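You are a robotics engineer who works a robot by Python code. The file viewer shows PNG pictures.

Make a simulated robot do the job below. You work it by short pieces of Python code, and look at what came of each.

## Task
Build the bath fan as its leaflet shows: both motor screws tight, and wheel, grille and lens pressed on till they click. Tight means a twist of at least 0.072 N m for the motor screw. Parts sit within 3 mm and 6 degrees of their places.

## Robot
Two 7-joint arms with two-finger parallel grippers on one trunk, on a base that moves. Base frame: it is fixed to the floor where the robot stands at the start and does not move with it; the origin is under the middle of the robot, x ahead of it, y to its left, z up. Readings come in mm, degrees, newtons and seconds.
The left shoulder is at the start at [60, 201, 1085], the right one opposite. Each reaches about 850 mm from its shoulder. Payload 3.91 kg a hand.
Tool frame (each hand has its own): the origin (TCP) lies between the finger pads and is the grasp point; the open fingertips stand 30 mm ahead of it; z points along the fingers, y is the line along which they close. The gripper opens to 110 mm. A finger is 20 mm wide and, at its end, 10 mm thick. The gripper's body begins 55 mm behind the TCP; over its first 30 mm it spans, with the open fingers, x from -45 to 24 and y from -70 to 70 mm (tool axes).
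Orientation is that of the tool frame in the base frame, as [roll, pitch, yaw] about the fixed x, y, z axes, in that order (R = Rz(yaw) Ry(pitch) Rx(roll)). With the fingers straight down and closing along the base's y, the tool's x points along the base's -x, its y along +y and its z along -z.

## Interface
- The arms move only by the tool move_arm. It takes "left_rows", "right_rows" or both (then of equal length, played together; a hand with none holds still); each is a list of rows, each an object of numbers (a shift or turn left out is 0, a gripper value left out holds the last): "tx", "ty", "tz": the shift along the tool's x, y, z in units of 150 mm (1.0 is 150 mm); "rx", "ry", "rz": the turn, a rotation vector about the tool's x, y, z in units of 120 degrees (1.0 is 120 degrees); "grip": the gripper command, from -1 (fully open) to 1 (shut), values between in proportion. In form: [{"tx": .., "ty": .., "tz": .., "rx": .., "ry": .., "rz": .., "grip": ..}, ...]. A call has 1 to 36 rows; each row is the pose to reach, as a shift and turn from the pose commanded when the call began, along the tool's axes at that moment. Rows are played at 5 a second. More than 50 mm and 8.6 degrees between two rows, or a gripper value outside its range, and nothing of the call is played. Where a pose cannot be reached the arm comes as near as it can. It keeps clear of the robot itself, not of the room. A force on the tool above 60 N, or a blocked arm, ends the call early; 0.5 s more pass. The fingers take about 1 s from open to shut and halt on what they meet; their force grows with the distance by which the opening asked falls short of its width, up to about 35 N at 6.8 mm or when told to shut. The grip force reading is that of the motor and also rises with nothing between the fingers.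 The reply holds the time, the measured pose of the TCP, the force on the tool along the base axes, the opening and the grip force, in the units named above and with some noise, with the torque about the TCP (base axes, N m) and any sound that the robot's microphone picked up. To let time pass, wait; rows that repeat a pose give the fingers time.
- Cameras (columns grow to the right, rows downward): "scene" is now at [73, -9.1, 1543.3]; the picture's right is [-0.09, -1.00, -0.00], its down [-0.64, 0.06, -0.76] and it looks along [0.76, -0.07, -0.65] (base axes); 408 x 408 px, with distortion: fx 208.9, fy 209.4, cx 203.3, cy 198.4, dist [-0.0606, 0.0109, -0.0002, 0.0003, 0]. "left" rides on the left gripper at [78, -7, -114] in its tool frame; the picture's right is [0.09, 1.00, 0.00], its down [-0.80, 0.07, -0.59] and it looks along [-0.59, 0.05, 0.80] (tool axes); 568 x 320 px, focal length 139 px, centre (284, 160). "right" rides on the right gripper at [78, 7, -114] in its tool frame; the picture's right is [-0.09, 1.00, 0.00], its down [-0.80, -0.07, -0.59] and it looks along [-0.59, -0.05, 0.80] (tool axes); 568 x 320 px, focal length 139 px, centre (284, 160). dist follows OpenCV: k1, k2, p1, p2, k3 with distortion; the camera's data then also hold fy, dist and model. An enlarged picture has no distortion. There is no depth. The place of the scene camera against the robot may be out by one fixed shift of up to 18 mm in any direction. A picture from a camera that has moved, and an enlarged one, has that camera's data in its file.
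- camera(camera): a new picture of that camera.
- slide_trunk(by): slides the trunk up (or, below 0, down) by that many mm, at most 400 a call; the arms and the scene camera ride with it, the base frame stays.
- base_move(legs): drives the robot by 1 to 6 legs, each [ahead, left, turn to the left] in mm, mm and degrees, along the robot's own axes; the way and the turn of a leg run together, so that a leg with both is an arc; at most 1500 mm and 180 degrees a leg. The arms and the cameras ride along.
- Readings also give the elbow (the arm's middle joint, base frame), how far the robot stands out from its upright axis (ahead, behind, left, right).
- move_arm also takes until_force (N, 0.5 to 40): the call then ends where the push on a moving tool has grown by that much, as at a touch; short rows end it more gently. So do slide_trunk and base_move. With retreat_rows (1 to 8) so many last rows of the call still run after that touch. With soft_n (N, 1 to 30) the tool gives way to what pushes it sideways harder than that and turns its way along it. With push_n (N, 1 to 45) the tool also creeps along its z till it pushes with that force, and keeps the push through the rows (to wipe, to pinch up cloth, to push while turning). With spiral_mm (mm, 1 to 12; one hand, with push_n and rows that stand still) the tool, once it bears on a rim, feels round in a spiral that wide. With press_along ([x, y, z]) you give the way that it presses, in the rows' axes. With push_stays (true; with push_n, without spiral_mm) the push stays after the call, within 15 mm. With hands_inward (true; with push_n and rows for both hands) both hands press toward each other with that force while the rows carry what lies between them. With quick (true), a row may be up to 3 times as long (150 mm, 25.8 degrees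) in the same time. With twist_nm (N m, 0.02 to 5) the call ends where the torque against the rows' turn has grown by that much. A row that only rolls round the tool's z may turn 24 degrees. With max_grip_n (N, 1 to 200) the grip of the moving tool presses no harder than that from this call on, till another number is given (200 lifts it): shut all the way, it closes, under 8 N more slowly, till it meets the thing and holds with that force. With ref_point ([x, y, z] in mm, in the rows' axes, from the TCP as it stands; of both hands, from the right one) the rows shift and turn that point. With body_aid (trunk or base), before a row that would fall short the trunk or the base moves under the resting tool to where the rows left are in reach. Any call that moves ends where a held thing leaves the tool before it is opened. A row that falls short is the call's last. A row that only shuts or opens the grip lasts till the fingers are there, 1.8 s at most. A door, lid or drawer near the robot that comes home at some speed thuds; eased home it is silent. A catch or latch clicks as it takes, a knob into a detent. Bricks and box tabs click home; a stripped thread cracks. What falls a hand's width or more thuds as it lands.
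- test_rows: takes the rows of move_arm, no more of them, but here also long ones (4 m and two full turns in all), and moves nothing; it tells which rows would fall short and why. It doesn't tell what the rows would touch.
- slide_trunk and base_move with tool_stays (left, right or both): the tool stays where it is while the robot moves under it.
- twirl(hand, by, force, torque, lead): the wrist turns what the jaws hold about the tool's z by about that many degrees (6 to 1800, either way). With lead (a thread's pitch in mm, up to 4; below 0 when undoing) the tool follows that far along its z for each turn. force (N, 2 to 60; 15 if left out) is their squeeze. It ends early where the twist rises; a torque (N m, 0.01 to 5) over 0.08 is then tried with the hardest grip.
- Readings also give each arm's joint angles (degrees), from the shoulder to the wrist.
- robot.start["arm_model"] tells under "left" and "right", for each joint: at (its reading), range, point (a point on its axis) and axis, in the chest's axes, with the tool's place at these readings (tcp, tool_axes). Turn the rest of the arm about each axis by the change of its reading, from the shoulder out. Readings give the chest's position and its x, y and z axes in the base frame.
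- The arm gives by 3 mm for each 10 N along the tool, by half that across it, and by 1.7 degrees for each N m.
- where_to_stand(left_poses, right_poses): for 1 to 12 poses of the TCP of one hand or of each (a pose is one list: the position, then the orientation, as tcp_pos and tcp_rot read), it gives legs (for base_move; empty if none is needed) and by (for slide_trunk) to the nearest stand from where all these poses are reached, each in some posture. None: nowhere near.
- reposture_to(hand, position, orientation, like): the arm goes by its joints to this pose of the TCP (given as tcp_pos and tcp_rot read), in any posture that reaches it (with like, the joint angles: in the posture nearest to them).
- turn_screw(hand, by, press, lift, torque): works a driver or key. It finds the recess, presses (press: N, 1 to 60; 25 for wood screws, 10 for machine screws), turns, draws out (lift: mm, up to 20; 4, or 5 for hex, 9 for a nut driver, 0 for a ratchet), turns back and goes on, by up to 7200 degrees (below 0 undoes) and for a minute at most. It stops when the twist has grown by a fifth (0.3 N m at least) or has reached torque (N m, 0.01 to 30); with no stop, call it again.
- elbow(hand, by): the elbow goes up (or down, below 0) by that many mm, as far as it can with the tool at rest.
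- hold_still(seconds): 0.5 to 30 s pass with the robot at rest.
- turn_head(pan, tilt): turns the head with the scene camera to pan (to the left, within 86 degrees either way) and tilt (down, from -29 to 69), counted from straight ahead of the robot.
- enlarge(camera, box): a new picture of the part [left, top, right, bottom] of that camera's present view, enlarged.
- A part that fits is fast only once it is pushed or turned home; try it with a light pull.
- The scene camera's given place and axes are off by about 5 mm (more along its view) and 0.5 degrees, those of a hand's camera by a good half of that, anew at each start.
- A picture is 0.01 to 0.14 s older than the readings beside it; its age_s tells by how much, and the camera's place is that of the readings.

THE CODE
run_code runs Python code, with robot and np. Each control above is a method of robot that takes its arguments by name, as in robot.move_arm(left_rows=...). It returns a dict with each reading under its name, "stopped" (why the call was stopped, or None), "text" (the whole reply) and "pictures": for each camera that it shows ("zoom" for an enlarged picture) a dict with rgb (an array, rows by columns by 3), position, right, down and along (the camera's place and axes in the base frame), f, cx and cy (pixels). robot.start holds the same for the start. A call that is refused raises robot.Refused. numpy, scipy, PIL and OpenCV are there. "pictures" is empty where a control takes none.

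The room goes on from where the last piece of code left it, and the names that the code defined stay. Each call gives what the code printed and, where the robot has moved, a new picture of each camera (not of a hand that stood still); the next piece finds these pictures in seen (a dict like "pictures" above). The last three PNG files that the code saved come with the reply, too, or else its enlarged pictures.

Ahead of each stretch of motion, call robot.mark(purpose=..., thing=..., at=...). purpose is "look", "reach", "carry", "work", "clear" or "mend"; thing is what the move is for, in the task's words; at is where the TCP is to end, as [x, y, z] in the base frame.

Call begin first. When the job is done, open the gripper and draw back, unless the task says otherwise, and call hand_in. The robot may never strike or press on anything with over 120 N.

Request:
begin()

```text
The code runs in /workdir/runs/start0.
time_s: 0.0
left_tcp_pos: [363.5, 104.0, 1189.7]
left_tcp_rot: [-180.0, 0.0, 179.9]
left_force: [0.0, 0.0, -0.2]
left_moment: [0.02, 0.03, 0.01]
left_opening: 109.9
left_grip_force: 0.0
left_joint angles: [-34.4, 9.8, -1.2, 94.0, -16.5, 87.6, 35.5]
left_elbow: [109.8, 284.3, 1411.2]
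right_tcp_pos: [386.2, -222.9, 1148.1]
right_tcp_rot: [179.9, 0.0, 179.8]
right_force: [-0.1, 0.2, -0.2]
right_moment: [-0.03, -0.04, -0.02]
right_opening: 110.0
right_grip_force: 0.0
right_joint angles: [0.2, 5.2, 13.9, 99.1, -21.0, 81.3, 17.9]
right_elbow: [89.4, -314.6, 1402.6]
trunk travel left (down, up): [-529.0, 61.0]
robot x, y, heading: [-1.7, 0.7, 0.1]
stands out: [433.0, 287.0, 359.0, 387.0]
chest position: [1.0, -0.6, 1083.8]
chest axes: [[1.0, 0.0, -0.0012], [0.0, 1.0, 0.0003], [0.0012, -0.0003, 1.0]]
head pan, tilt: [-5.0, 40.1]
at 0 s; pictures: scene, right, left
```

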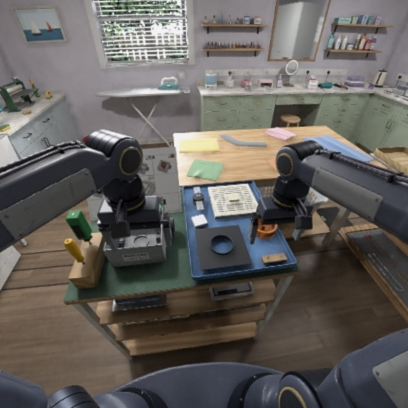

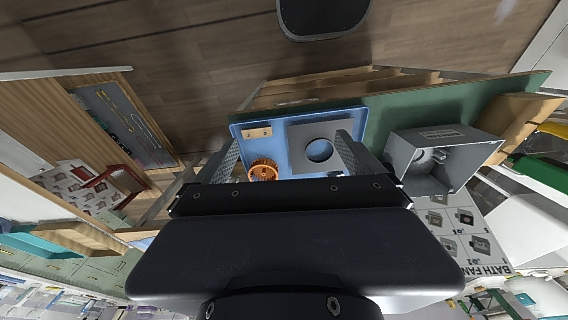

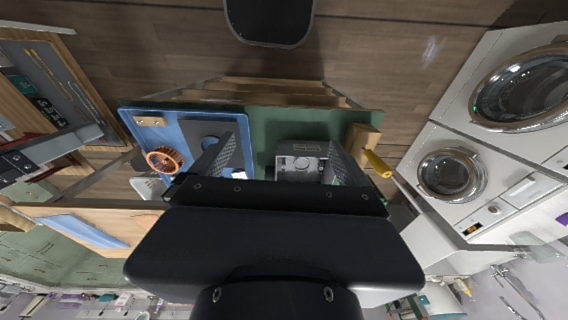

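```python
from PIL import Image
import json
print({k:v for k,v in robot.start.items() if k not in('pictures','text')})
def sv(p,name,s=1):
    im=Image.fromarray(p['rgb'])
    if s!=1: im=im.resize((im.width*s,im.height*s),Image.LANCZOS)
    im.save(name)
def zoom(cam,box,name=None):
    r=robot.enlarge(camera=cam,box=box)
    p=r['pictures']['zoom']
    if name: sv(p,name)
    return p
z1=zoom('scene',[60,130,200,300],'a.png')
z2=zoom('scene',[175,170,305,290],'b.png')
z3=zoom('right',[400,180,530,290],'c.png')
for k,v in z1.items():
    if k!='rgb': print(k,v)
print(z1['rgb'].shape)
```

```text
{'stopped': None, 'time_s': 0.0, 'left_tcp_pos': [363.5, 104.0, 1189.7], 'left_tcp_rot': [-180.0, 0.0, 179.9], 'left_force': [0.0, 0.0, -0.2], 'left_moment': [0.02, 0.03, 0.01], 'left_opening': 109.9, 'left_grip_force': 0.0, 'left_joint angles': [-34.4, 9.8, -1.2, 94.0, -16.5, 87.6, 35.5], 'left_elbow': [109.8, 284.3, 1411.2], 'right_tcp_pos': [386.2, -222.9, 1148.1], 'right_tcp_rot': [179.9, 0.0, 179.8], 'right_force': [-0.1, 0.2, -0.2], 'right_moment': [-0.03, -0.04, -0.02], 'right_opening': 110.0, 'right_grip_force': 0.0, 'right_joint angles': [0.2, 5.2, 13.9, 99.1, -21.0, 81.3, 17.9], 'right_elbow': [89.4, -314.6, 1402.6], 'trunk travel left (down, up)': [-529.0, 61.0], 'robot x, y, heading': [-1.7, 0.7, 0.1], 'stands out': [433.0, 287.0, 359.0, 387.0], 'chest position': [1.0, -0.6, 1083.8], 'chest axes': [[1.0, 0.0, -0.0012], [0.0, 1.0, 0.0003], [0.0012, -0.0003, 1.0]], 'head pan, tilt': [-5.0, 40.1], 'arm_model': {'left': {'at': [-34.36, 9.77, -1.19, 94.03, -16.51, 87.57, 35.53], 'range': [[-129.0, 129.0], [-84.0, 118.0], [-147.0, 147.0], [2.0, 152.0], [-164.0, 164.0], [-115.0, 115.0], [-172.0, 172.0]], 'point': [[58.8, 146.5, -150.9], [58.6, 201.7, 0.2], [72.7, 226.8, 97.5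], [105.6, 285.6, 324.3], [186.8, 227.6, 320.2], [359.3, 104.4, 311.5], [359.5, 104.4, 241.5]], 'axis': [[-0.0012, 0.3431, 0.9393], [0.5648, 0.7754, -0.2826], [-0.139, -0.2482, -0.9587], [0.5477, 0.7873, -0.2832], [-0.8132, 0.5805, 0.0409], [0.581, 0.8139, 0.0009], [-0.0017, 0.0002, 1.0]], 'slides': [False, False, False, False, False, False, False], 'tcp': [359.7, 104.4, 106.5], 'tool_axes': [[-1.0, -0.0002, -0.0017], [-0.0002, 1.0, -0.0002], [0.0017, -0.0002, -1.0]]}, 'right': {'at': [0.24, 5.21, 13.87, 99.12, -20.97, 81.31, 17.9], 'range': [[-129.0, 129.0], [-84.0, 118.0], [-147.0, 147.0], [2.0, 152.0], [-164.0, 164.0], [-115.0, 115.0], [-172.0, 172.0]], 'point': [[58.8, -146.0, -150.9], [58.6, -201.1, 0.3], [67.7, -235.8, 95.2], [88.9, -316.6, 316.6], [182.9, -286.4, 301.7], [382.7, -222.2, 270.1], [382.8, -222.2, 200.1]], 'axis': [[0.0012, 0.3427, -0.9395], [0.0038, 0.9394, 0.3427], [0.0896, -0.3416, 0.9356], [-0.235, 0.9056, 0.3532], [0.9414, 0.3025, -0.1491], [-0.306, 0.952, -0.0007], [0.0022, -0.0001, -1.0]], 'slides': [False, False, False, False, False, False, False], 'tcp': [383.1, -222.2, 65.1], 'tool_axes': [[-1.0, 0.0015, -0.0022], [0.0015, 1.0, -0.0001], [0.0022, -0.0001, -1.0]]}}}
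position [  73.    -9.1 1543.3]
right [-8.650e-02 -9.963e-01 -1.000e-04]
down [-0.6427  0.0559 -0.7641]
along [ 0.7612 -0.066  -0.6451]
f 483.5
cx 380.7
cy 163.3
age_s 0.029
(408, 408, 3)
at 0 s; pictures: a.png, b.png, c.png
```

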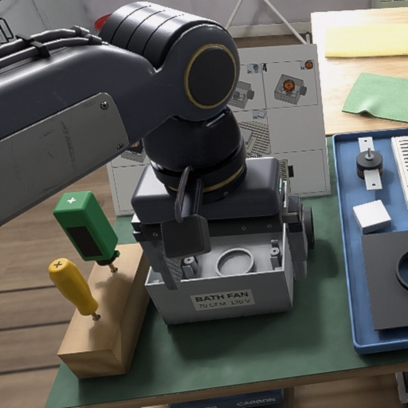

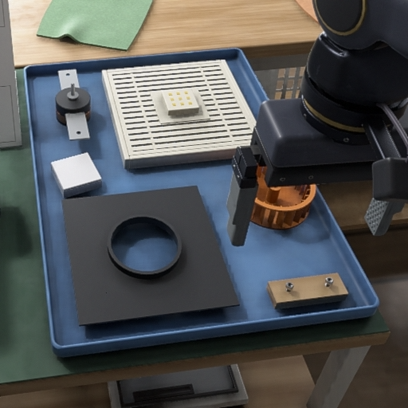

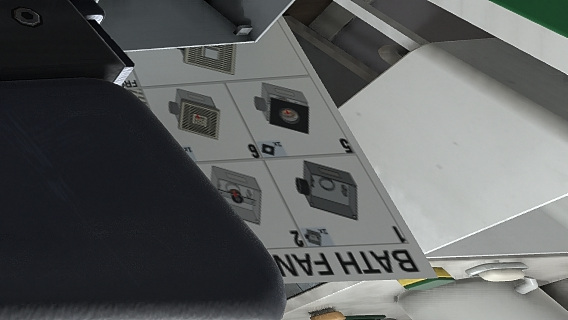

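```python
z1=zoom('scene',[125,140,190,215],'a.png')
z2=zoom('right',[410,185,515,280],None)
Image.fromarray(z2['rgb']).rotate(180).resize((1136,640),Image.LANCZOS).save('b.png')
z3=zoom('right',[375,115,515,205],None)
Image.fromarray(z3['rgb']).rotate(180).resize((1136,640),Image.LANCZOS).save('c.png')
sv(z1,'a.png',2)
```

```text
at 0 s; pictures: b.png, c.png, a.png
```

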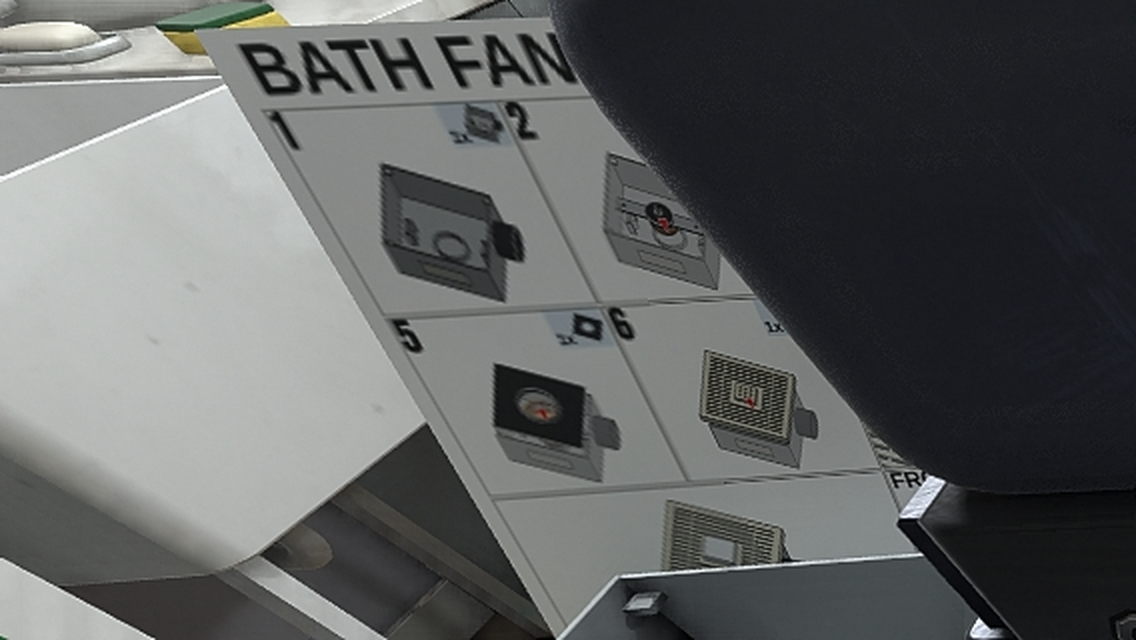

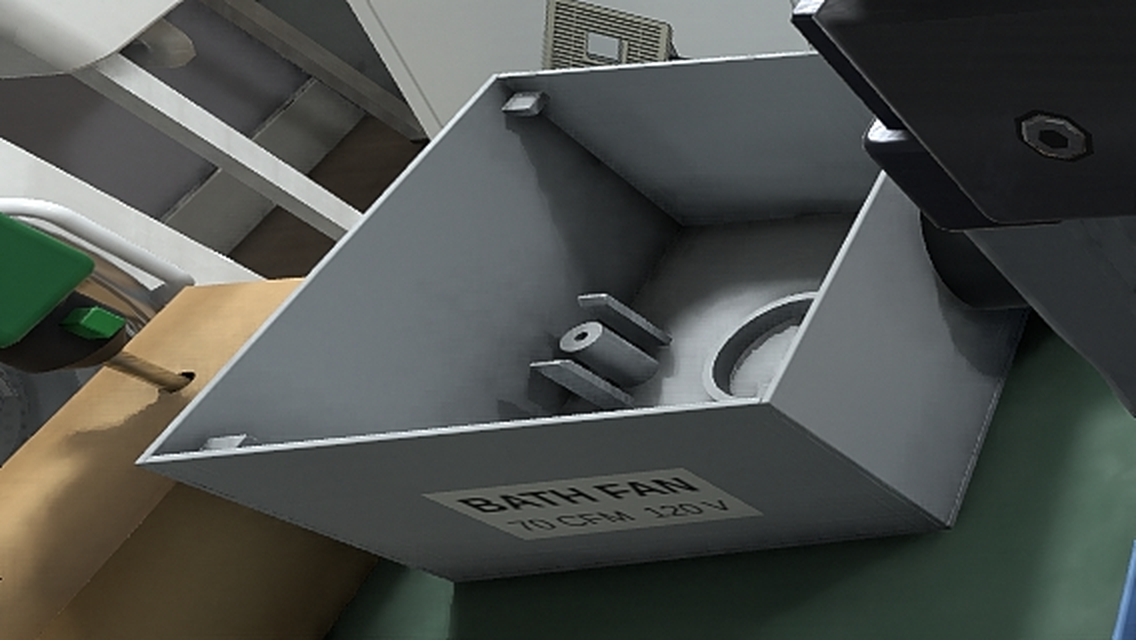

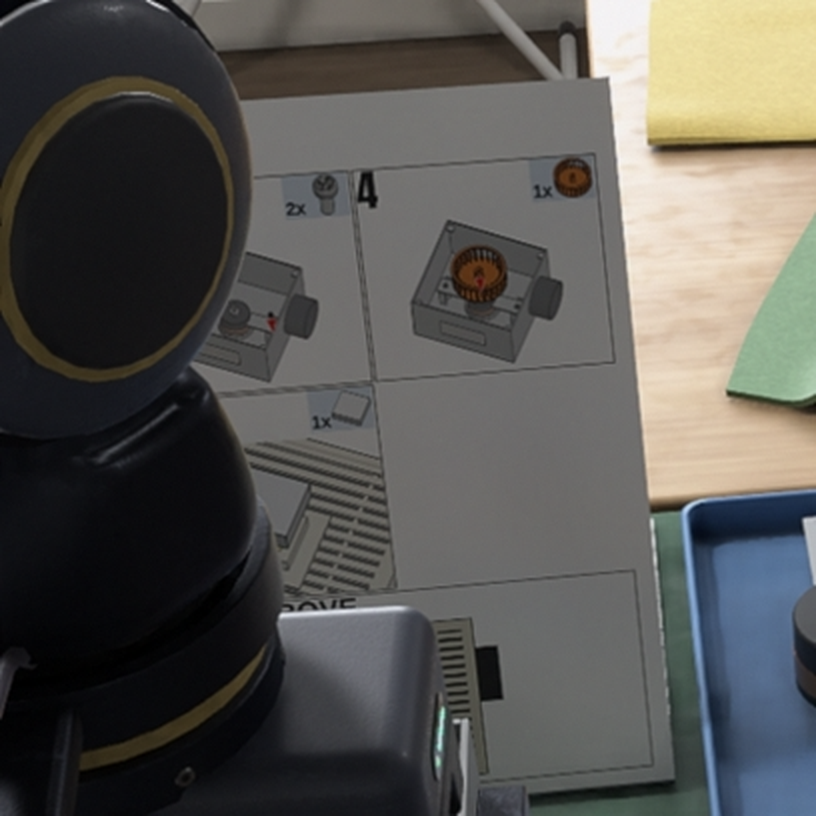

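```python
from scipy.spatial.transform import Rotation as Rot
from PIL import ImageDraw
import cv2
def ray(p,u,v):
    d=np.array(p['along'])+np.array(p['right'])*(u-p['cx'])/p['f']+np.array(p['down'])*(v-p['cy'])/p.get('fy',p['f'])
    return np.array(p['position'],float),d/np.linalg.norm(d)
def onz(p,u,v,z):
    o,d=ray(p,u,v); return o+d*(z-o[2])/d[2]
def proj(p,X):
    X=np.array(X,float)-np.array(p['position'])
    a=X@np.array(p['along'])
    return np.array([p['cx']+p['f']*(X@np.array(p['right']))/a,p['cy']+p.get('fy',p['f'])*(X@np.array(p['down']))/a]).T
def tri(*obs):
    A=np.zeros((3,3));b=np.zeros(3);rs=[]
    for p,u,v in obs:
        o,d=ray(p,u,v);M=np.eye(3)-np.outer(d,d);A+=M;b+=M@o;rs.append((M,o))
    X=np.linalg.solve(A,b)
    return X.round(1),[round(float(np.linalg.norm(M@(X-o))),1) for M,o in rs]
def up(p,s=2):
    q=dict(p); im=Image.fromarray(p['rgb']); q['rgb']=np.array(im.resize((im.width*s,im.height*s),Image.LANCZOS))
    q['f']=p['f']*s; q['cx']=(p['cx']+.5)*s-.5; q['cy']=(p['cy']+.5)*s-.5
    if 'fy' in p: q['fy']=p['fy']*s
    return q
def flip(p):
    q=dict(p); q['rgb']=p['rgb'][::-1,::-1].copy(); h,w=q['rgb'].shape[:2]
    q['cx']=w-1-p['cx'];q['cy']=h-1-p['cy'];q['right']=-np.array(p['right']);q['down']=-np.array(p['down']);return q
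P={}
def Z(cam,box,name,s=2,fl=None):
    p=up(zoom(cam,box),s)
    if fl or (fl is None and cam!='scene'): p=flip(p)
    P[name]=p; sv(p,name+'.png'); return p
Z('scene',[182,180,250,248],'s1');Z('scene',[190,215,258,283],'s2');Z('scene',[240,212,300,272],'s3');
```

```text
at 0 s; pictures: s1.png, s2.png, s3.png
```

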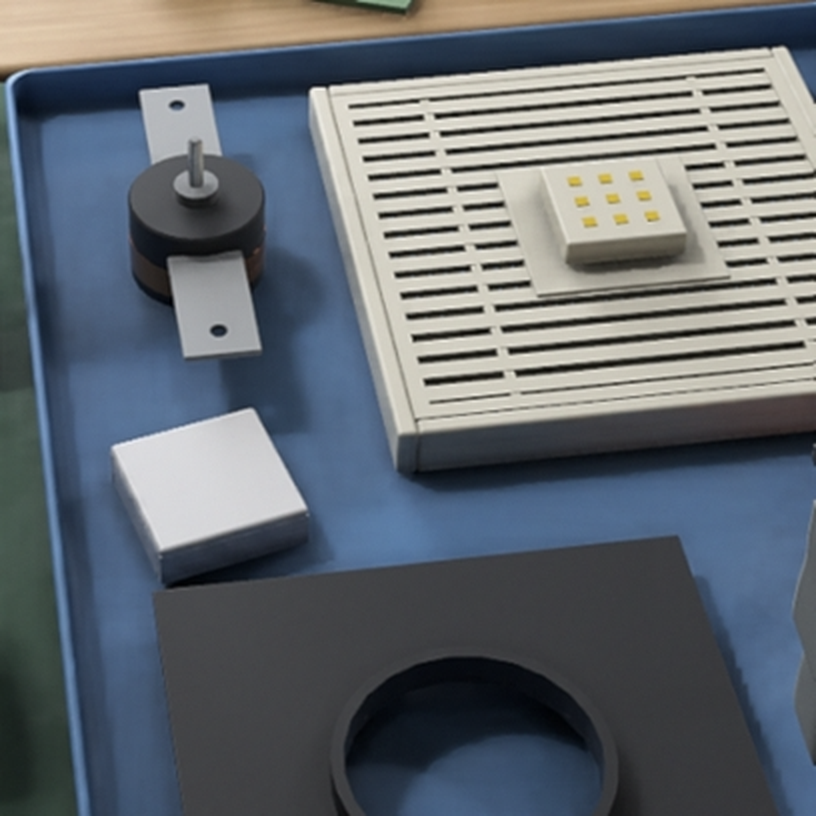

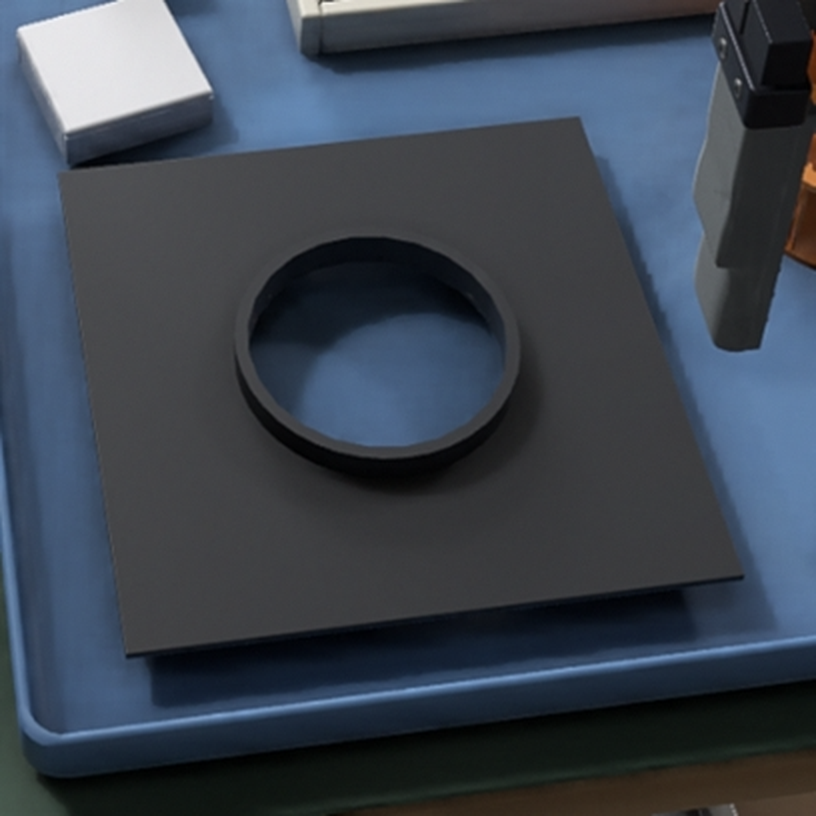

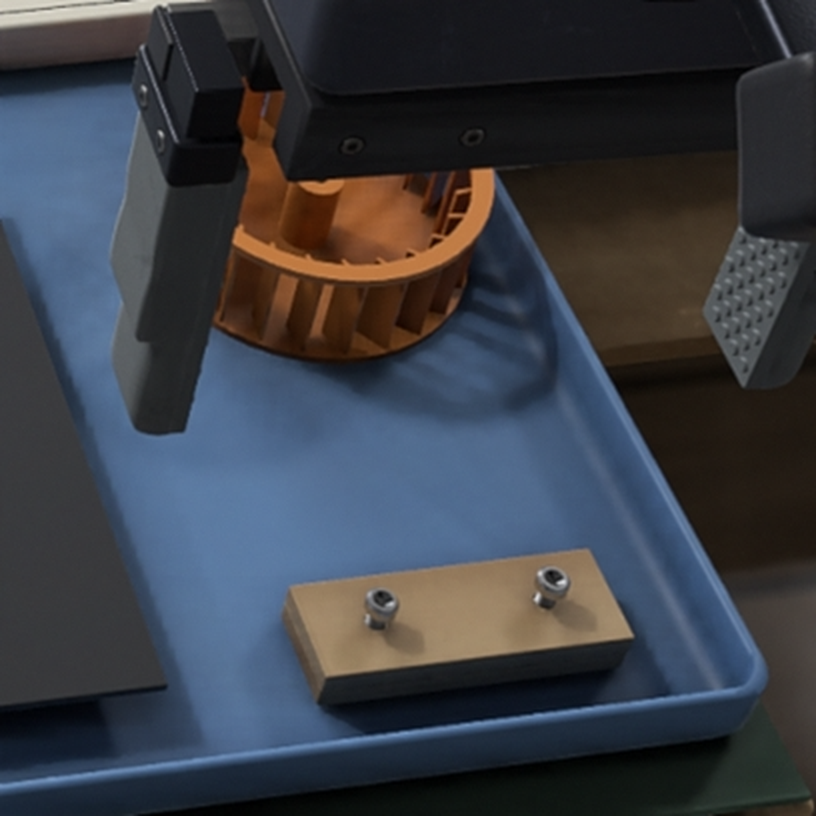

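```python
Z('right',[225,105,365,185],'r1');Z('left',[120,105,260,185],'l1');Z('left',[260,115,400,195],'l2');
```

```text
at 0 s; pictures: r1.png, l1.png, l2.png
```

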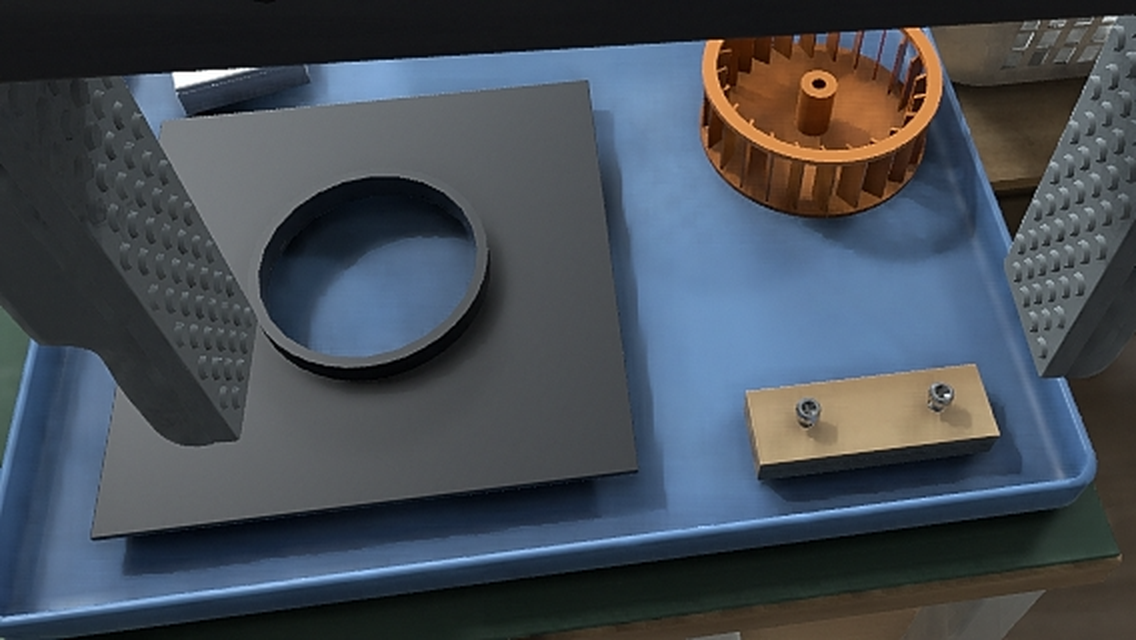

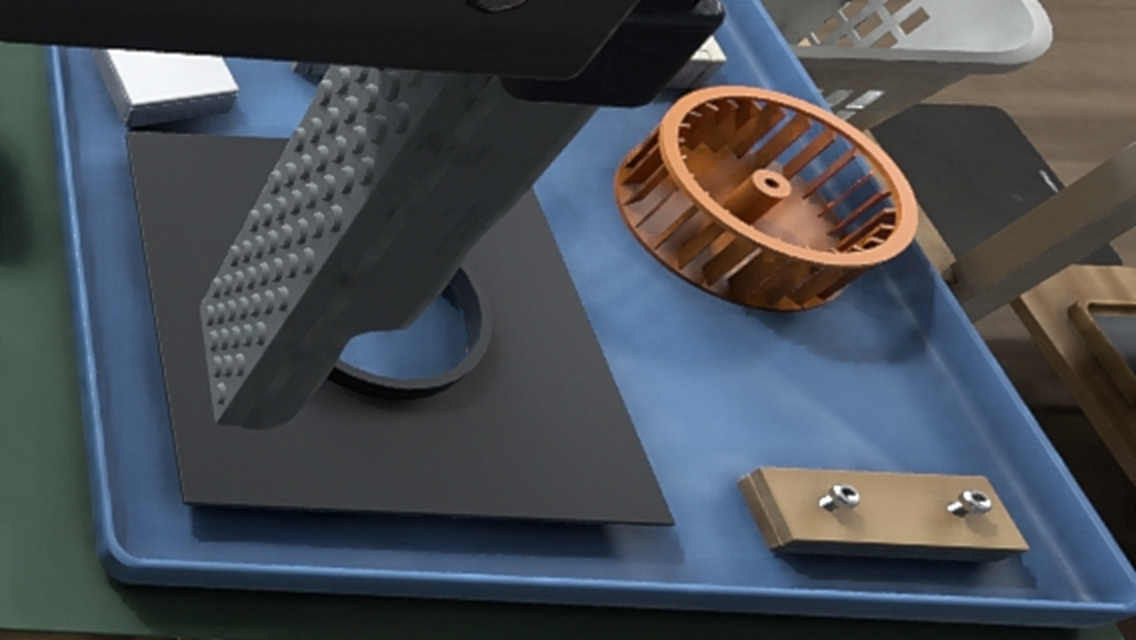

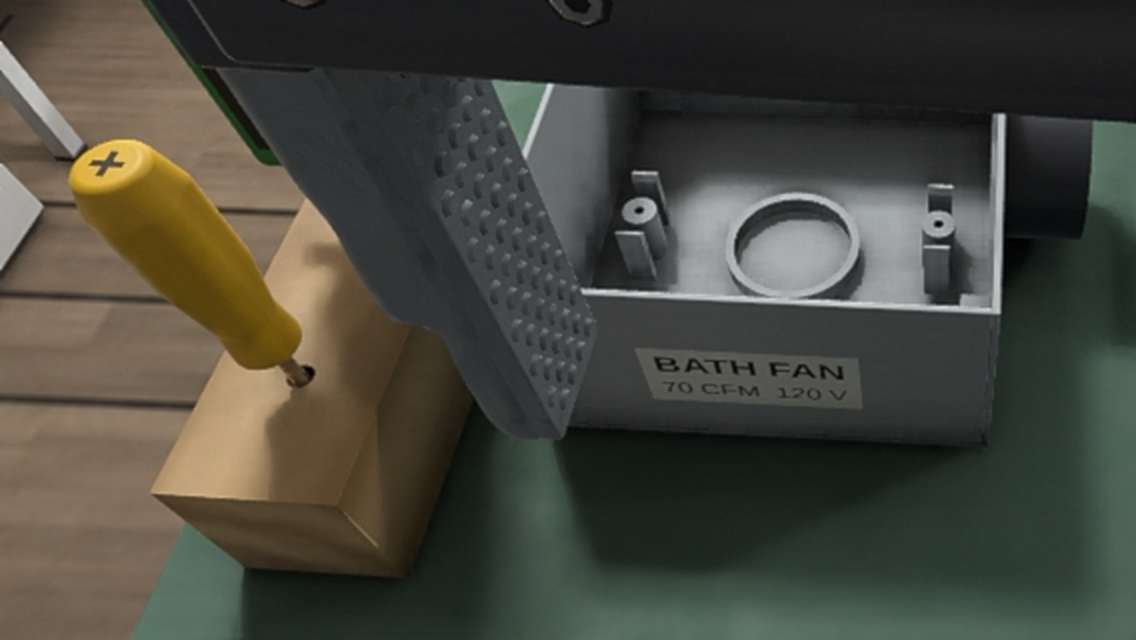

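```python
Z('scene',[100,205,175,280],'s4');Z('scene',[50,205,130,290],'s5');Z('right',[470,85,568,185],'r2');
```

```text
at 0 s; pictures: s4.png, s5.png, r2.png
```

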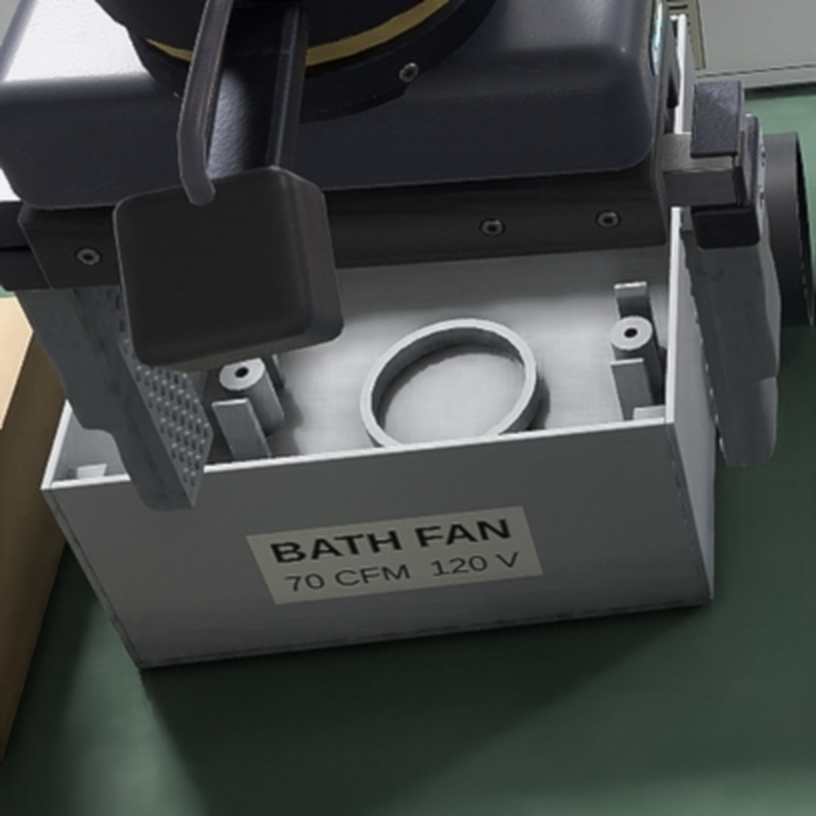

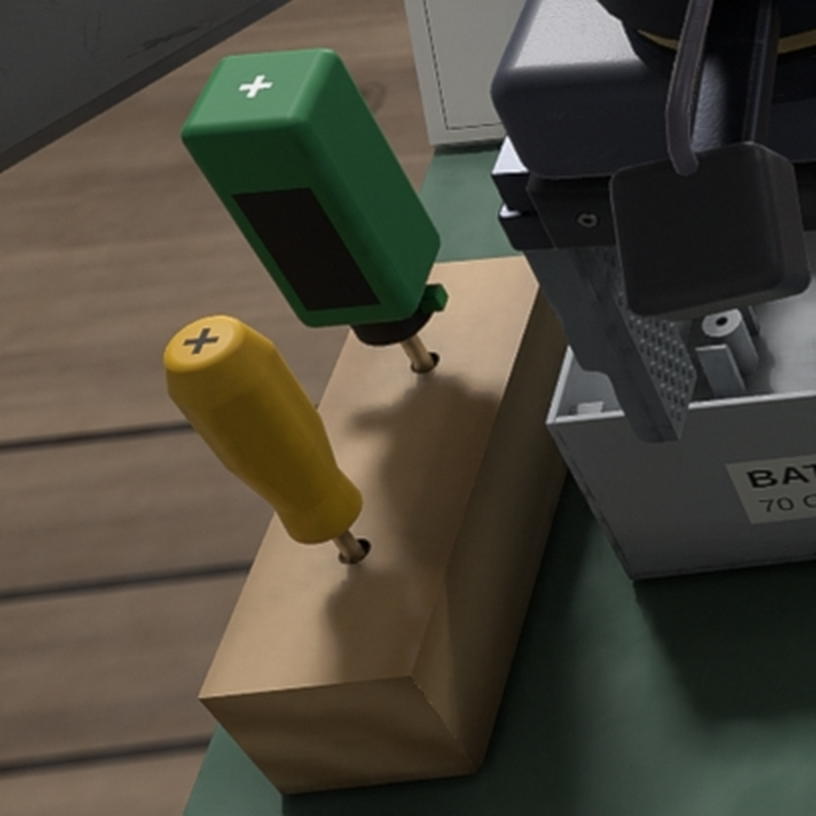

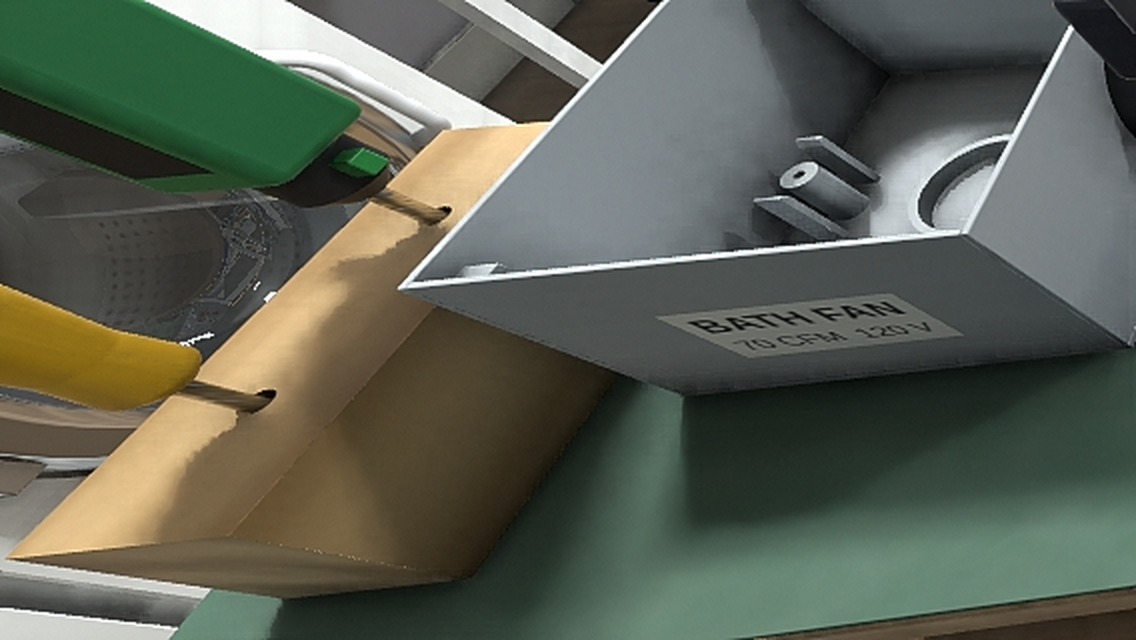

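```python
def T(*o): return tri(*[(P[n],u,v) for n,u,v in o])
pts={
'plateNL':[('s2',125,654),('r1',91,537),('l1',184,501)],
'plateNR':[('s2',744,576),('r1',637,470),('l1',674,523)],
'plateFL':[('s2',59,173),('r1',163,122),('l1',128,133)],
'plateFR':[('s2',580,117),('r1',588,81)],
'screwL':[('s3',381,601),('r1',808,408),('l1',846,494)],
'screwR':[('s3',553,579),('r1',941,393),('l1',977,499)],
'blockNR':[('s3',634,637),('r1',999,434),('l1',1029,549)],
'blockFR':[('s3',589,549),('r1',976,364),('l1',986,477)],
'blockFL':[('s3',290,586),('r1',747,391),('l1',762,467)],
'hub':[('r1',818,82),('l1',771,183)],
'bossL':[('s4',241,372),('l2',639,210),('r2',799,174)],
'bossR':[('s4',630,332),('l2',938,224)],
'hNR':[('s4',670,423),('l2',997,310),('r2',966,233)],
'hNL':[('s4',44,487),('r2',402,287)],
'hNRb':[('s4',712,600),('l2',987,444),('r2',1130,346)],
'hNLb':[('s4',140,668),('r2',686,395)],
'yhole':[('s5',354,551),('l2',301,376),('r2',259,401)],
'ghole':[('s5',425,363),('r2',438,215)],
'ytop':[('s5',201,341),('l2',106,164)],
'stNL':[('s5',199,697),('l2',151,492),('r2',6,558)],
'stNR':[('s5',412,676),('l2',340,506),('r2',232,537)],
'stNRb':[('s5',477,772),('l2',405,577),('r2',470,577)],
'lensNL':[('s2',62,134),('r1',177,93),('l1',133,107)],
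'lensNR':[('s2',213,92),('r1',305,66),('l1',237,89)],
}
for k,o in pts.items():
    print(k,T(*o), '| hands', T(*[x for x in o if x[0][0]!='s']) if len(o)==3 else '')
```

```text
plateNL (array([462.4, -33.2, 882.2]), [4.1, 2.1, 2.3]) | hands (array([461.5, -33.2, 879.2]), [0.2, 0.2])
plateNR (array([ 470.8, -222.4,  881.8]), [5.5, 3.2, 3.0]) | hands (array([ 470. , -224.6,  876.7]), [0.2, 0.2])
plateFL (array([652.6, -25.2, 880.4]), [3.7, 1.0, 2.8]) | hands (array([650.8, -26.1, 879.9]), [0.9, 0.9])
plateFR (array([ 677.8, -217.3,  864.6]), [2.8, 2.8]) | hands 
screwL (array([ 484.5, -285.1,  892.3]), [6.3, 3.7, 3.6]) | hands (array([ 484.2, -288.9,  885.8]), [0.5, 0.5])
screwR (array([ 486.2, -334. ,  893.1]), [6.6, 4.2, 3.6]) | hands (array([ 486.6, -339.4,  885. ]), [0.2, 0.2])
blockNR (array([ 472.2, -353.9,  883.7]), [6.7, 4.2, 4.2]) | hands (array([ 472.9, -360.5,  874. ]), [0.6, 0.6])
blockFR (array([ 501.5, -353.3,  882.8]), [6.8, 4.2, 4.0]) | hands (array([ 502.3, -359.5,  874. ]), [0.6, 0.6])
blockFL (array([ 498. , -265.6,  882.3]), [6.1, 3.5, 3.5]) | hands (array([ 497.6, -268.8,  876.6]), [0.5, 0.5])
hub (array([ 637.2, -319.2,  891.3]), [1.7, 1.7]) | hands 
bossL (array([612. , 267.1, 898.4]), [1.1, 1.1, 0.0]) | hands (array([612.3, 268.1, 897.3]), [0.5, 0.5])
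bossR (array([611.9, 124.5, 904.6]), [2.0, 2.0]) | hands 
hNR (array([520.3,  95.2, 967.4]), [1.7, 0.6, 1.2]) | hands (array([519.7,  95.3, 966.6]), [0.3, 0.3])
hNL (array([511.8, 287.3, 970. ]), [0.6, 0.6]) | hands 
hNRb (array([519.7,  94.3, 866.2]), [2.9, 1.8, 1.3]) | hands (array([519.3,  95.2, 863.8]), [0.2, 0.2])
hNLb (array([511.1, 286.3, 868.2]), [0.7, 0.7]) | hands 
yhole (array([488.1, 360.5, 935.1]), [1.5, 1.7, 0.5]) | hands (array([489.3, 364.4, 932.3]), [0.0, 0.0])
ghole (array([572. , 361.6, 934.9]), [0.2, 0.2]) | hands 
ytop (array([ 476.8,  351.2, 1069.2]), [0.4, 0.4]) | hands 
stNL (array([435. , 391.7, 936.7]), [1.7, 2.2, 0.8]) | hands (array([436.3, 397.5, 932.8]), [0.3, 0.3])
stNR (array([436.3, 323.1, 935.7]), [1.6, 1.6, 1.0]) | hands (array([436.8, 326.6, 932.8]), [0.4, 0.4])
stNRb (array([437.4, 325.9, 866.5]), [2.4, 2.7, 0.9]) | hands (array([438.3, 331.2, 861.5]), [0.1, 0.1])
lensNL (array([669.9, -28.3, 880.8]), [4.6, 1.4, 3.2]) | hands (array([667.6, -29.7, 880.5]), [0.8, 0.8])
lensNR (array([687.9, -83.8, 877.4]), [4.7, 3.2, 1.7]) | hands (array([685.6, -84.7, 876.6]), [1.0, 1.0])
at 0 s; pictures: none, as the robot has not moved
```

```python
from scipy.optimize import least_squares
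CAL={'s':np.zeros(6),'l':np.zeros(6),'r':np.zeros(6)}
def corr(p,c):
    R=np.array([p['right'],p['down'],p['along']],float).T
    U,_,Vt=np.linalg.svd(R);R=U@Vt
    F=np.diag([-1,-1,1]) if p.get('flipped') else np.eye(3)
    R0=R@F
    R1=R0@Rot.from_rotvec(np.radians(c[3:])).as_matrix()@F
    q=dict(p);q['position']=np.array(p['position'])+R0@c[:3];q['right'],q['down'],q['along']=R1.T
    return q
for n in P:
    P[n]['flipped']= n[0]!='s'
def Z(cam,box,name,s=2,fl=None):
    p=up(zoom(cam,box),s)
    f=fl or (fl is None and cam!='scene')
    if f: p=flip(p)
    p['flipped']=bool(f)
    P[name]=p; sv(p,name+'.png'); return p
def C(n): return corr(P[n],CAL[n[0]])
def T(*o): return tri(*[(C(n),u,v) for n,u,v in o])
def O(n,u,v,z): return onz(C(n),u,v,z).round(1)
W={}
def BA(extra=None,verbose=True):
    names=[k for k in pts if len(pts[k])>=2]
    x0=np.concatenate([CAL['s'],CAL['l'],CAL['r']]+[T(*pts[k])[0] for k in names])
    def res(x):
        cal={'s':x[:6],'l':x[6:12],'r':x[12:18]}
        cs={}
        r=[x[:3]/10,x[3:6]/.5,x[6:9]/2,x[9:12]/.3,x[12:15]/2,x[15:18]/.3]
        Xs={k:x[18+3*i:21+3*i] for i,k in enumerate(names)}
        for k in names:
            for n,u,v in pts[k]:
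                if n not in cs: cs[n]=corr(P[n],cal[n[0]])
                c=cs[n]; dist=np.dot(Xs[k]-c['position'],c['along'])
                sig=np.hypot(1.2,0.4*c['f']/dist)
                r.append((proj(c,Xs[k])-[u,v])/sig)
        if extra: r+=extra(Xs,cal)
        return np.concatenate([np.atleast_1d(a) for a in r])
    s=least_squares(res,x0,loss='soft_l1',f_scale=2)
    CAL['s'],CAL['l'],CAL['r']=s.x[:6],s.x[6:12],s.x[12:18]
    for i,k in enumerate(names): W[k]=s.x[18+3*i:21+3*i]
    if verbose:
        print('cost',s.cost,{k:v.round(2) for k,v in CAL.items()})
        for k in names: print(k,W[k].round(1),T(*pts[k])[1])
def ex(X,cal):
    r=[]
    for g in [['hNRb','hNLb','stNRb'],['hNR','hNL'],['bossL','bossR'],['plateNL','plateNR','plateFL','plateFR'],['blockNR','blockFR','blockFL'],['stNL','stNR','yhole','ghole'],['screwL','screwR']]:
        z=np.array([X[k][2] for k in g]); r.append((z-z.mean())/.5)
    return r
BA(ex)
```

```text
cost 17.455187452746372 {'s': array([ 1.61, -1.37, -6.29, -0.36,  0.25,  0.5 ]), 'l': array([-0.44, -0.39, -0.5 , -0.03, -0.25, -0.2 ]), 'r': array([ 0.61,  0.32,  0.71,  0.08,  0.05, -0.04])}
plateNL [459.6 -34.8 883.9] [0.1, 0.1, 0.0]
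plateNR [ 467.3 -223.6  883.8] [0.3, 0.1, 0.2]
plateFL [647.3 -27.5 884. ] [0.2, 0.3, 0.2]
plateFR [ 655.3 -216.1  883.9] [0.2, 0.2]
screwL [ 481.1 -286.3  893.7] [0.1, 0.1, 0.1]
screwR [ 483.1 -335.7  893.7] [0.2, 0.4, 0.3]
blockNR [ 469.3 -355.8  883.8] [0.1, 0.1, 0.2]
blockFR [ 498.1 -354.7  883.8] [0.1, 0.1, 0.0]
blockFL [ 494.5 -266.9  883.9] [0.2, 0.1, 0.1]
hub [ 631.6 -316.2  898.9] [0.6, 0.6]
bossL [608.6 263.7 900.7] [0.2, 0.2, 0.4]
bossR [613.  122.3 900.7] [0.3, 0.3]
hNR [517.3  92.8 969.4] [0.5, 0.7, 0.2]
hNL [510.7 286.9 969.8] [0.1, 0.1]
hNRb [517.1  92.3 867.5] [0.5, 0.4, 0.1]
hNLb [509.7 286.5 867.4] [0.3, 0.3]
yhole [486.9 358.9 935.6] [0.1, 0.2, 0.1]
ghole [570.4 360.2 935.6] [0.4, 0.4]
ytop [ 482.5  357.  1061.5] [0.1, 0.1]
stNL [434.4 391.6 935.9] [0.1, 0.1, 0.2]
stNR [435.2 322.2 935.7] [0.4, 0.3, 0.3]
stNRb [436.  324.3 867. ] [0.3, 0.4, 0.1]
lensNL [664.1 -30.6 884.8] [1.1, 0.4, 0.8]
lensNR [681.4 -85.8 882.4] [0.7, 2.1, 1.4]
at 0 s; pictures: none, as the robot has not moved
```

```python
for z in (890,895,900,905,910):
    a=O('s1',177,105,z);b=O('s1',219,331,z);print(z,a,b,np.linalg.norm(a-b),(a+b)/2, 'corners',O('s1',184,357,z),O('s1',261,351,z),O('s1',139,89,z),O('s1',208,85,z))
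for z in (905,910,915,920,925,930,935,940,945):
    print(z,'top L/R',O('s1',128,200,z),O('s1',265,196,z),'collar',O('s1',196,184,z),'shaft top',O('s1',195,141,z))
for z in (880,885,890): print('grille',O('s1',309,89,z),O('s1',398,435,z),O('s1',784,47,z))
print('grille bottom',O('s1',398,471,870))
for z in (1050,1060,1070,1080,1090,1100): print('green',O('s5',255,86,z))
Z('scene',[186,183,212,213],'s6');Z('scene',[62,205,102,250],'s7');Z('right',[500,140,540,180],'r3');
```

```text
890 [915.5 -55.  890. ] [771.9 -61.  890. ] 143.72529352900972 [843.7 -58.  890. ] corners [758.8 -46.5 890. ] [759.1 -76.1 890. ] [928.4 -39.4 890. ] [928.3 -69.5 890. ]
895 [909.1 -54.7 895. ] [766.6 -60.6 895. ] 142.62208805090467 [837.85 -57.65 895.  ] corners [753.5 -46.2 895. ] [753.9 -75.6 895. ] [921.9 -39.2 895. ] [921.7 -69.  895. ]
900 [902.7 -54.4 900. ] [761.3 -60.3 900. ] 141.5230369939821 [832.   -57.35 900.  ] corners [748.3 -45.9 900. ] [748.7 -75.1 900. ] [915.4 -39.  900. ] [915.2 -68.6 900. ]
905 [896.2 -54.  905. ] [755.9 -59.9 905. ] 140.42400079758454 [826.05 -56.95 905.  ] corners [743.  -45.7 905. ] [743.4 -74.6 905. ] [908.9 -38.8 905. ] [908.7 -68.1 905. ]
910 [889.8 -53.7 910. ] [750.6 -59.5 910. ] 139.32078093378598 [820.2 -56.6 910. ] corners [737.8 -45.4 910. ] [738.2 -74.1 910. ] [902.3 -38.6 910. ] [902.2 -67.7 910. ]
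905 top L/R [836.3 -30.  905. ] [833.2 -85.  905. ] collar [843.6 -57.9 905. ] shaft top [871.3 -59.7 905. ]
910 top L/R [830.3 -29.8 910. ] [827.3 -84.4 910. ] collar [837.5 -57.6 910. ] shaft top [865.1 -59.3 910. ]
915 top L/R [824.3 -29.7 915. ] [821.4 -83.8 915. ] collar [831.5 -57.2 915. ] shaft top [858.9 -58.9 915. ]
920 top L/R [818.4 -29.5 920. ] [815.4 -83.2 920. ] collar [825.5 -56.8 920. ] shaft top [852.6 -58.5 920. ]
925 top L/R [812.4 -29.4 925. ] [809.5 -82.7 925. ] collar [819.5 -56.5 925. ] shaft top [846.4 -58.2 925. ]
930 top L/R [806.4 -29.2 930. ] [803.5 -82.1 930. ] collar [813.5 -56.1 930. ] shaft top [840.2 -57.8 930. ]
935 top L/R [800.5 -29.1 935. ] [797.6 -81.5 935. ] collar [807.4 -55.7 935. ] shaft top [833.9 -57.4 935. ]
940 top L/R [794.5 -28.9 940. ] [791.7 -80.9 940. ] collar [801.4 -55.4 940. ] shaft top [827.7 -57.  940. ]
945 top L/R [788.6 -28.8 945. ] [785.7 -80.3 945. ] collar [795.4 -55.  945. ] shaft top [821.4 -56.6 945. ]
grille [ 934.  -114.4  880. ] [ 719.  -123.8  880. ] [ 943.3 -330.   880. ]
grille [ 927.5 -113.6  885. ] [ 714.2 -122.9  885. ] [ 936.7 -327.6  885. ]
grille [ 921.  -112.8  890. ] [ 709.3 -122.1  890. ] [ 930.2 -325.2  890. ]
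grille bottom [ 710.1 -122.9  870. ]
green [ 611.7  393.6 1050. ]
green [ 600.8  385.5 1060. ]
green [ 590.   377.4 1070. ]
green [ 579.1  369.3 1080. ]
green [ 568.2  361.2 1090. ]
green [ 557.3  353.1 1100. ]
at 0 s; pictures: s6.png, s7.png, r3.png
```

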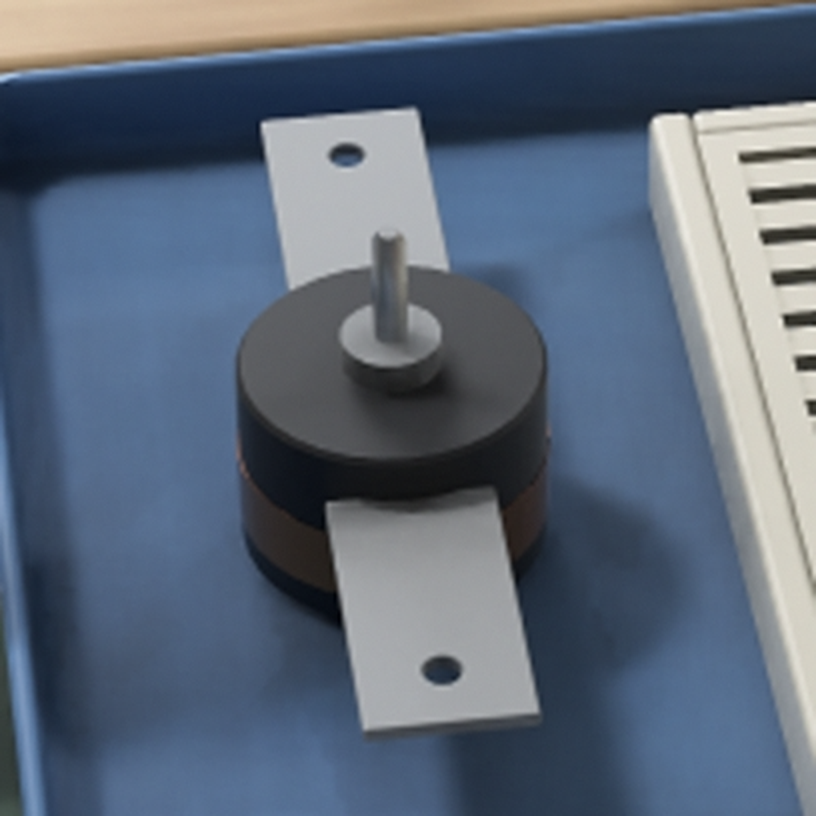

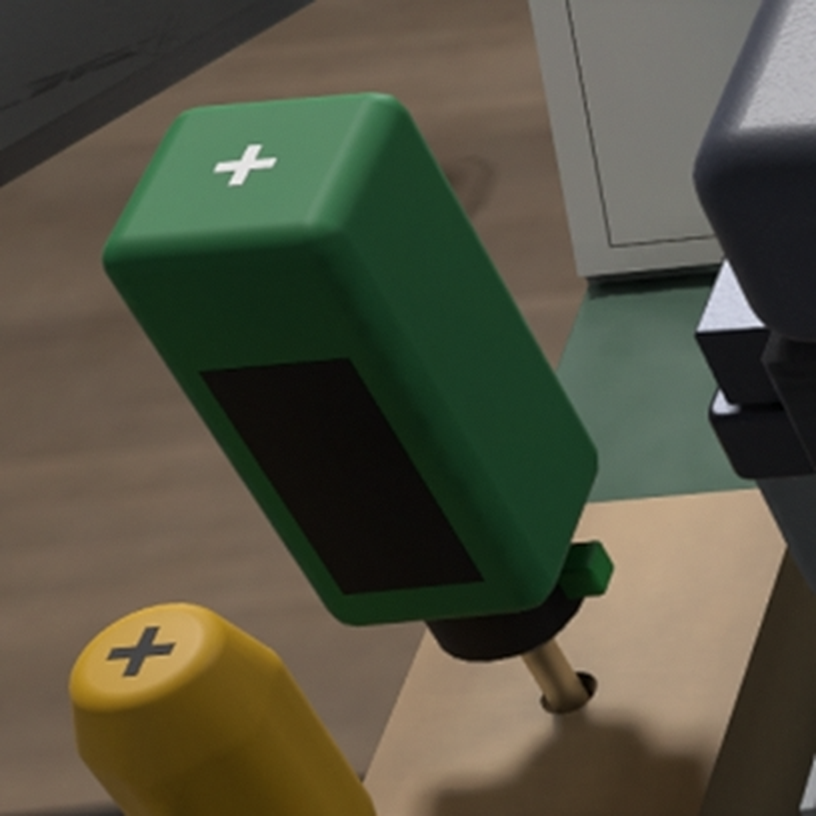

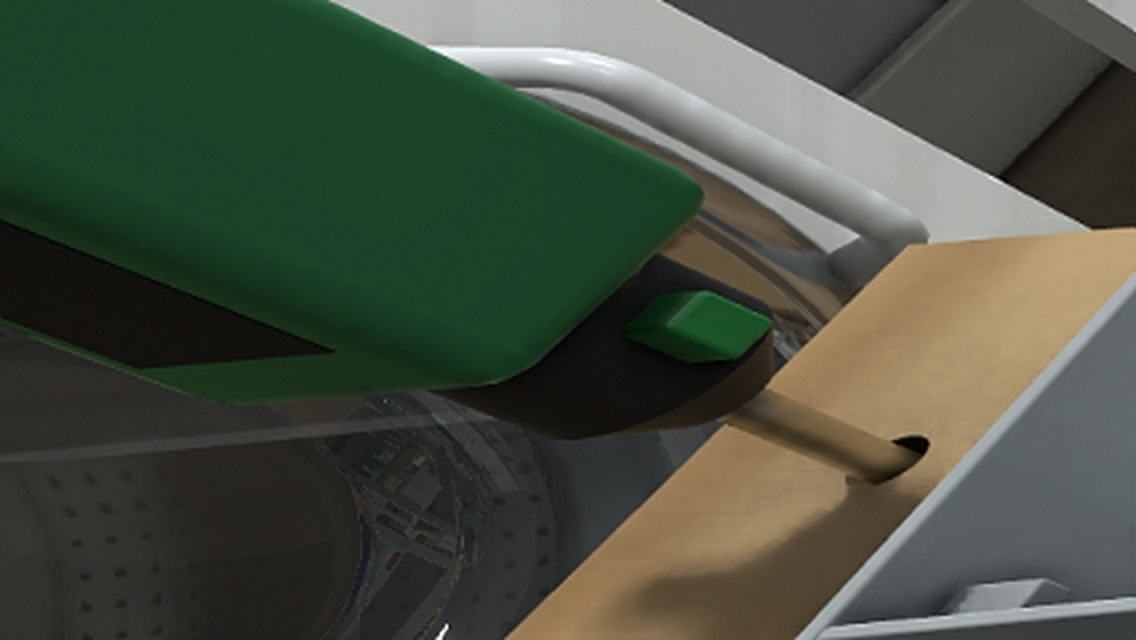

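```python
print('table corner',O('r1',1118,553,867),O('r1',520,638,867),O('r2',770,638,867))
Z('left',[180,0,400,125],'l3');Z('right',[220,0,450,130],'r4');
dn=lambda x,y,z,yaw=180:[x,y,z,180,0,yaw]
r=robot.where_to_stand(right_poses=[dn(830,-57,916,182),dn(830,-57,1030,182),dn(820,-219,918,182),dn(611,193,916,272),dn(611,193,1030,272),dn(631,-316,905),dn(557,-125,915)],left_poses=[dn(570,360,1070,90),dn(570,360,1170,90),dn(483,-336,1090,90),dn(483,-336,1120,90),dn(613,122,1090,90)])
print(r['text'])
r=robot.where_to_stand(right_poses=[dn(830,-57,916,182),dn(830,-57,1030,182),dn(820,-219,918,182),dn(611,193,916,272),dn(611,193,1030,272),dn(631,-316,905),dn(557,-125,915)])
print(r['text'])
```

```text
table corner [ 428.2 -391.9  867. ] [ 417.8 -179.5  867. ] [401.9 188.7 867. ]
legs: None
by: None
legs: [[75.0, -75.0, 0.0], [0.0, 0.0, 60.0]]
by: 0.0
at 0 s; pictures: scene, l3.png, r4.png
```

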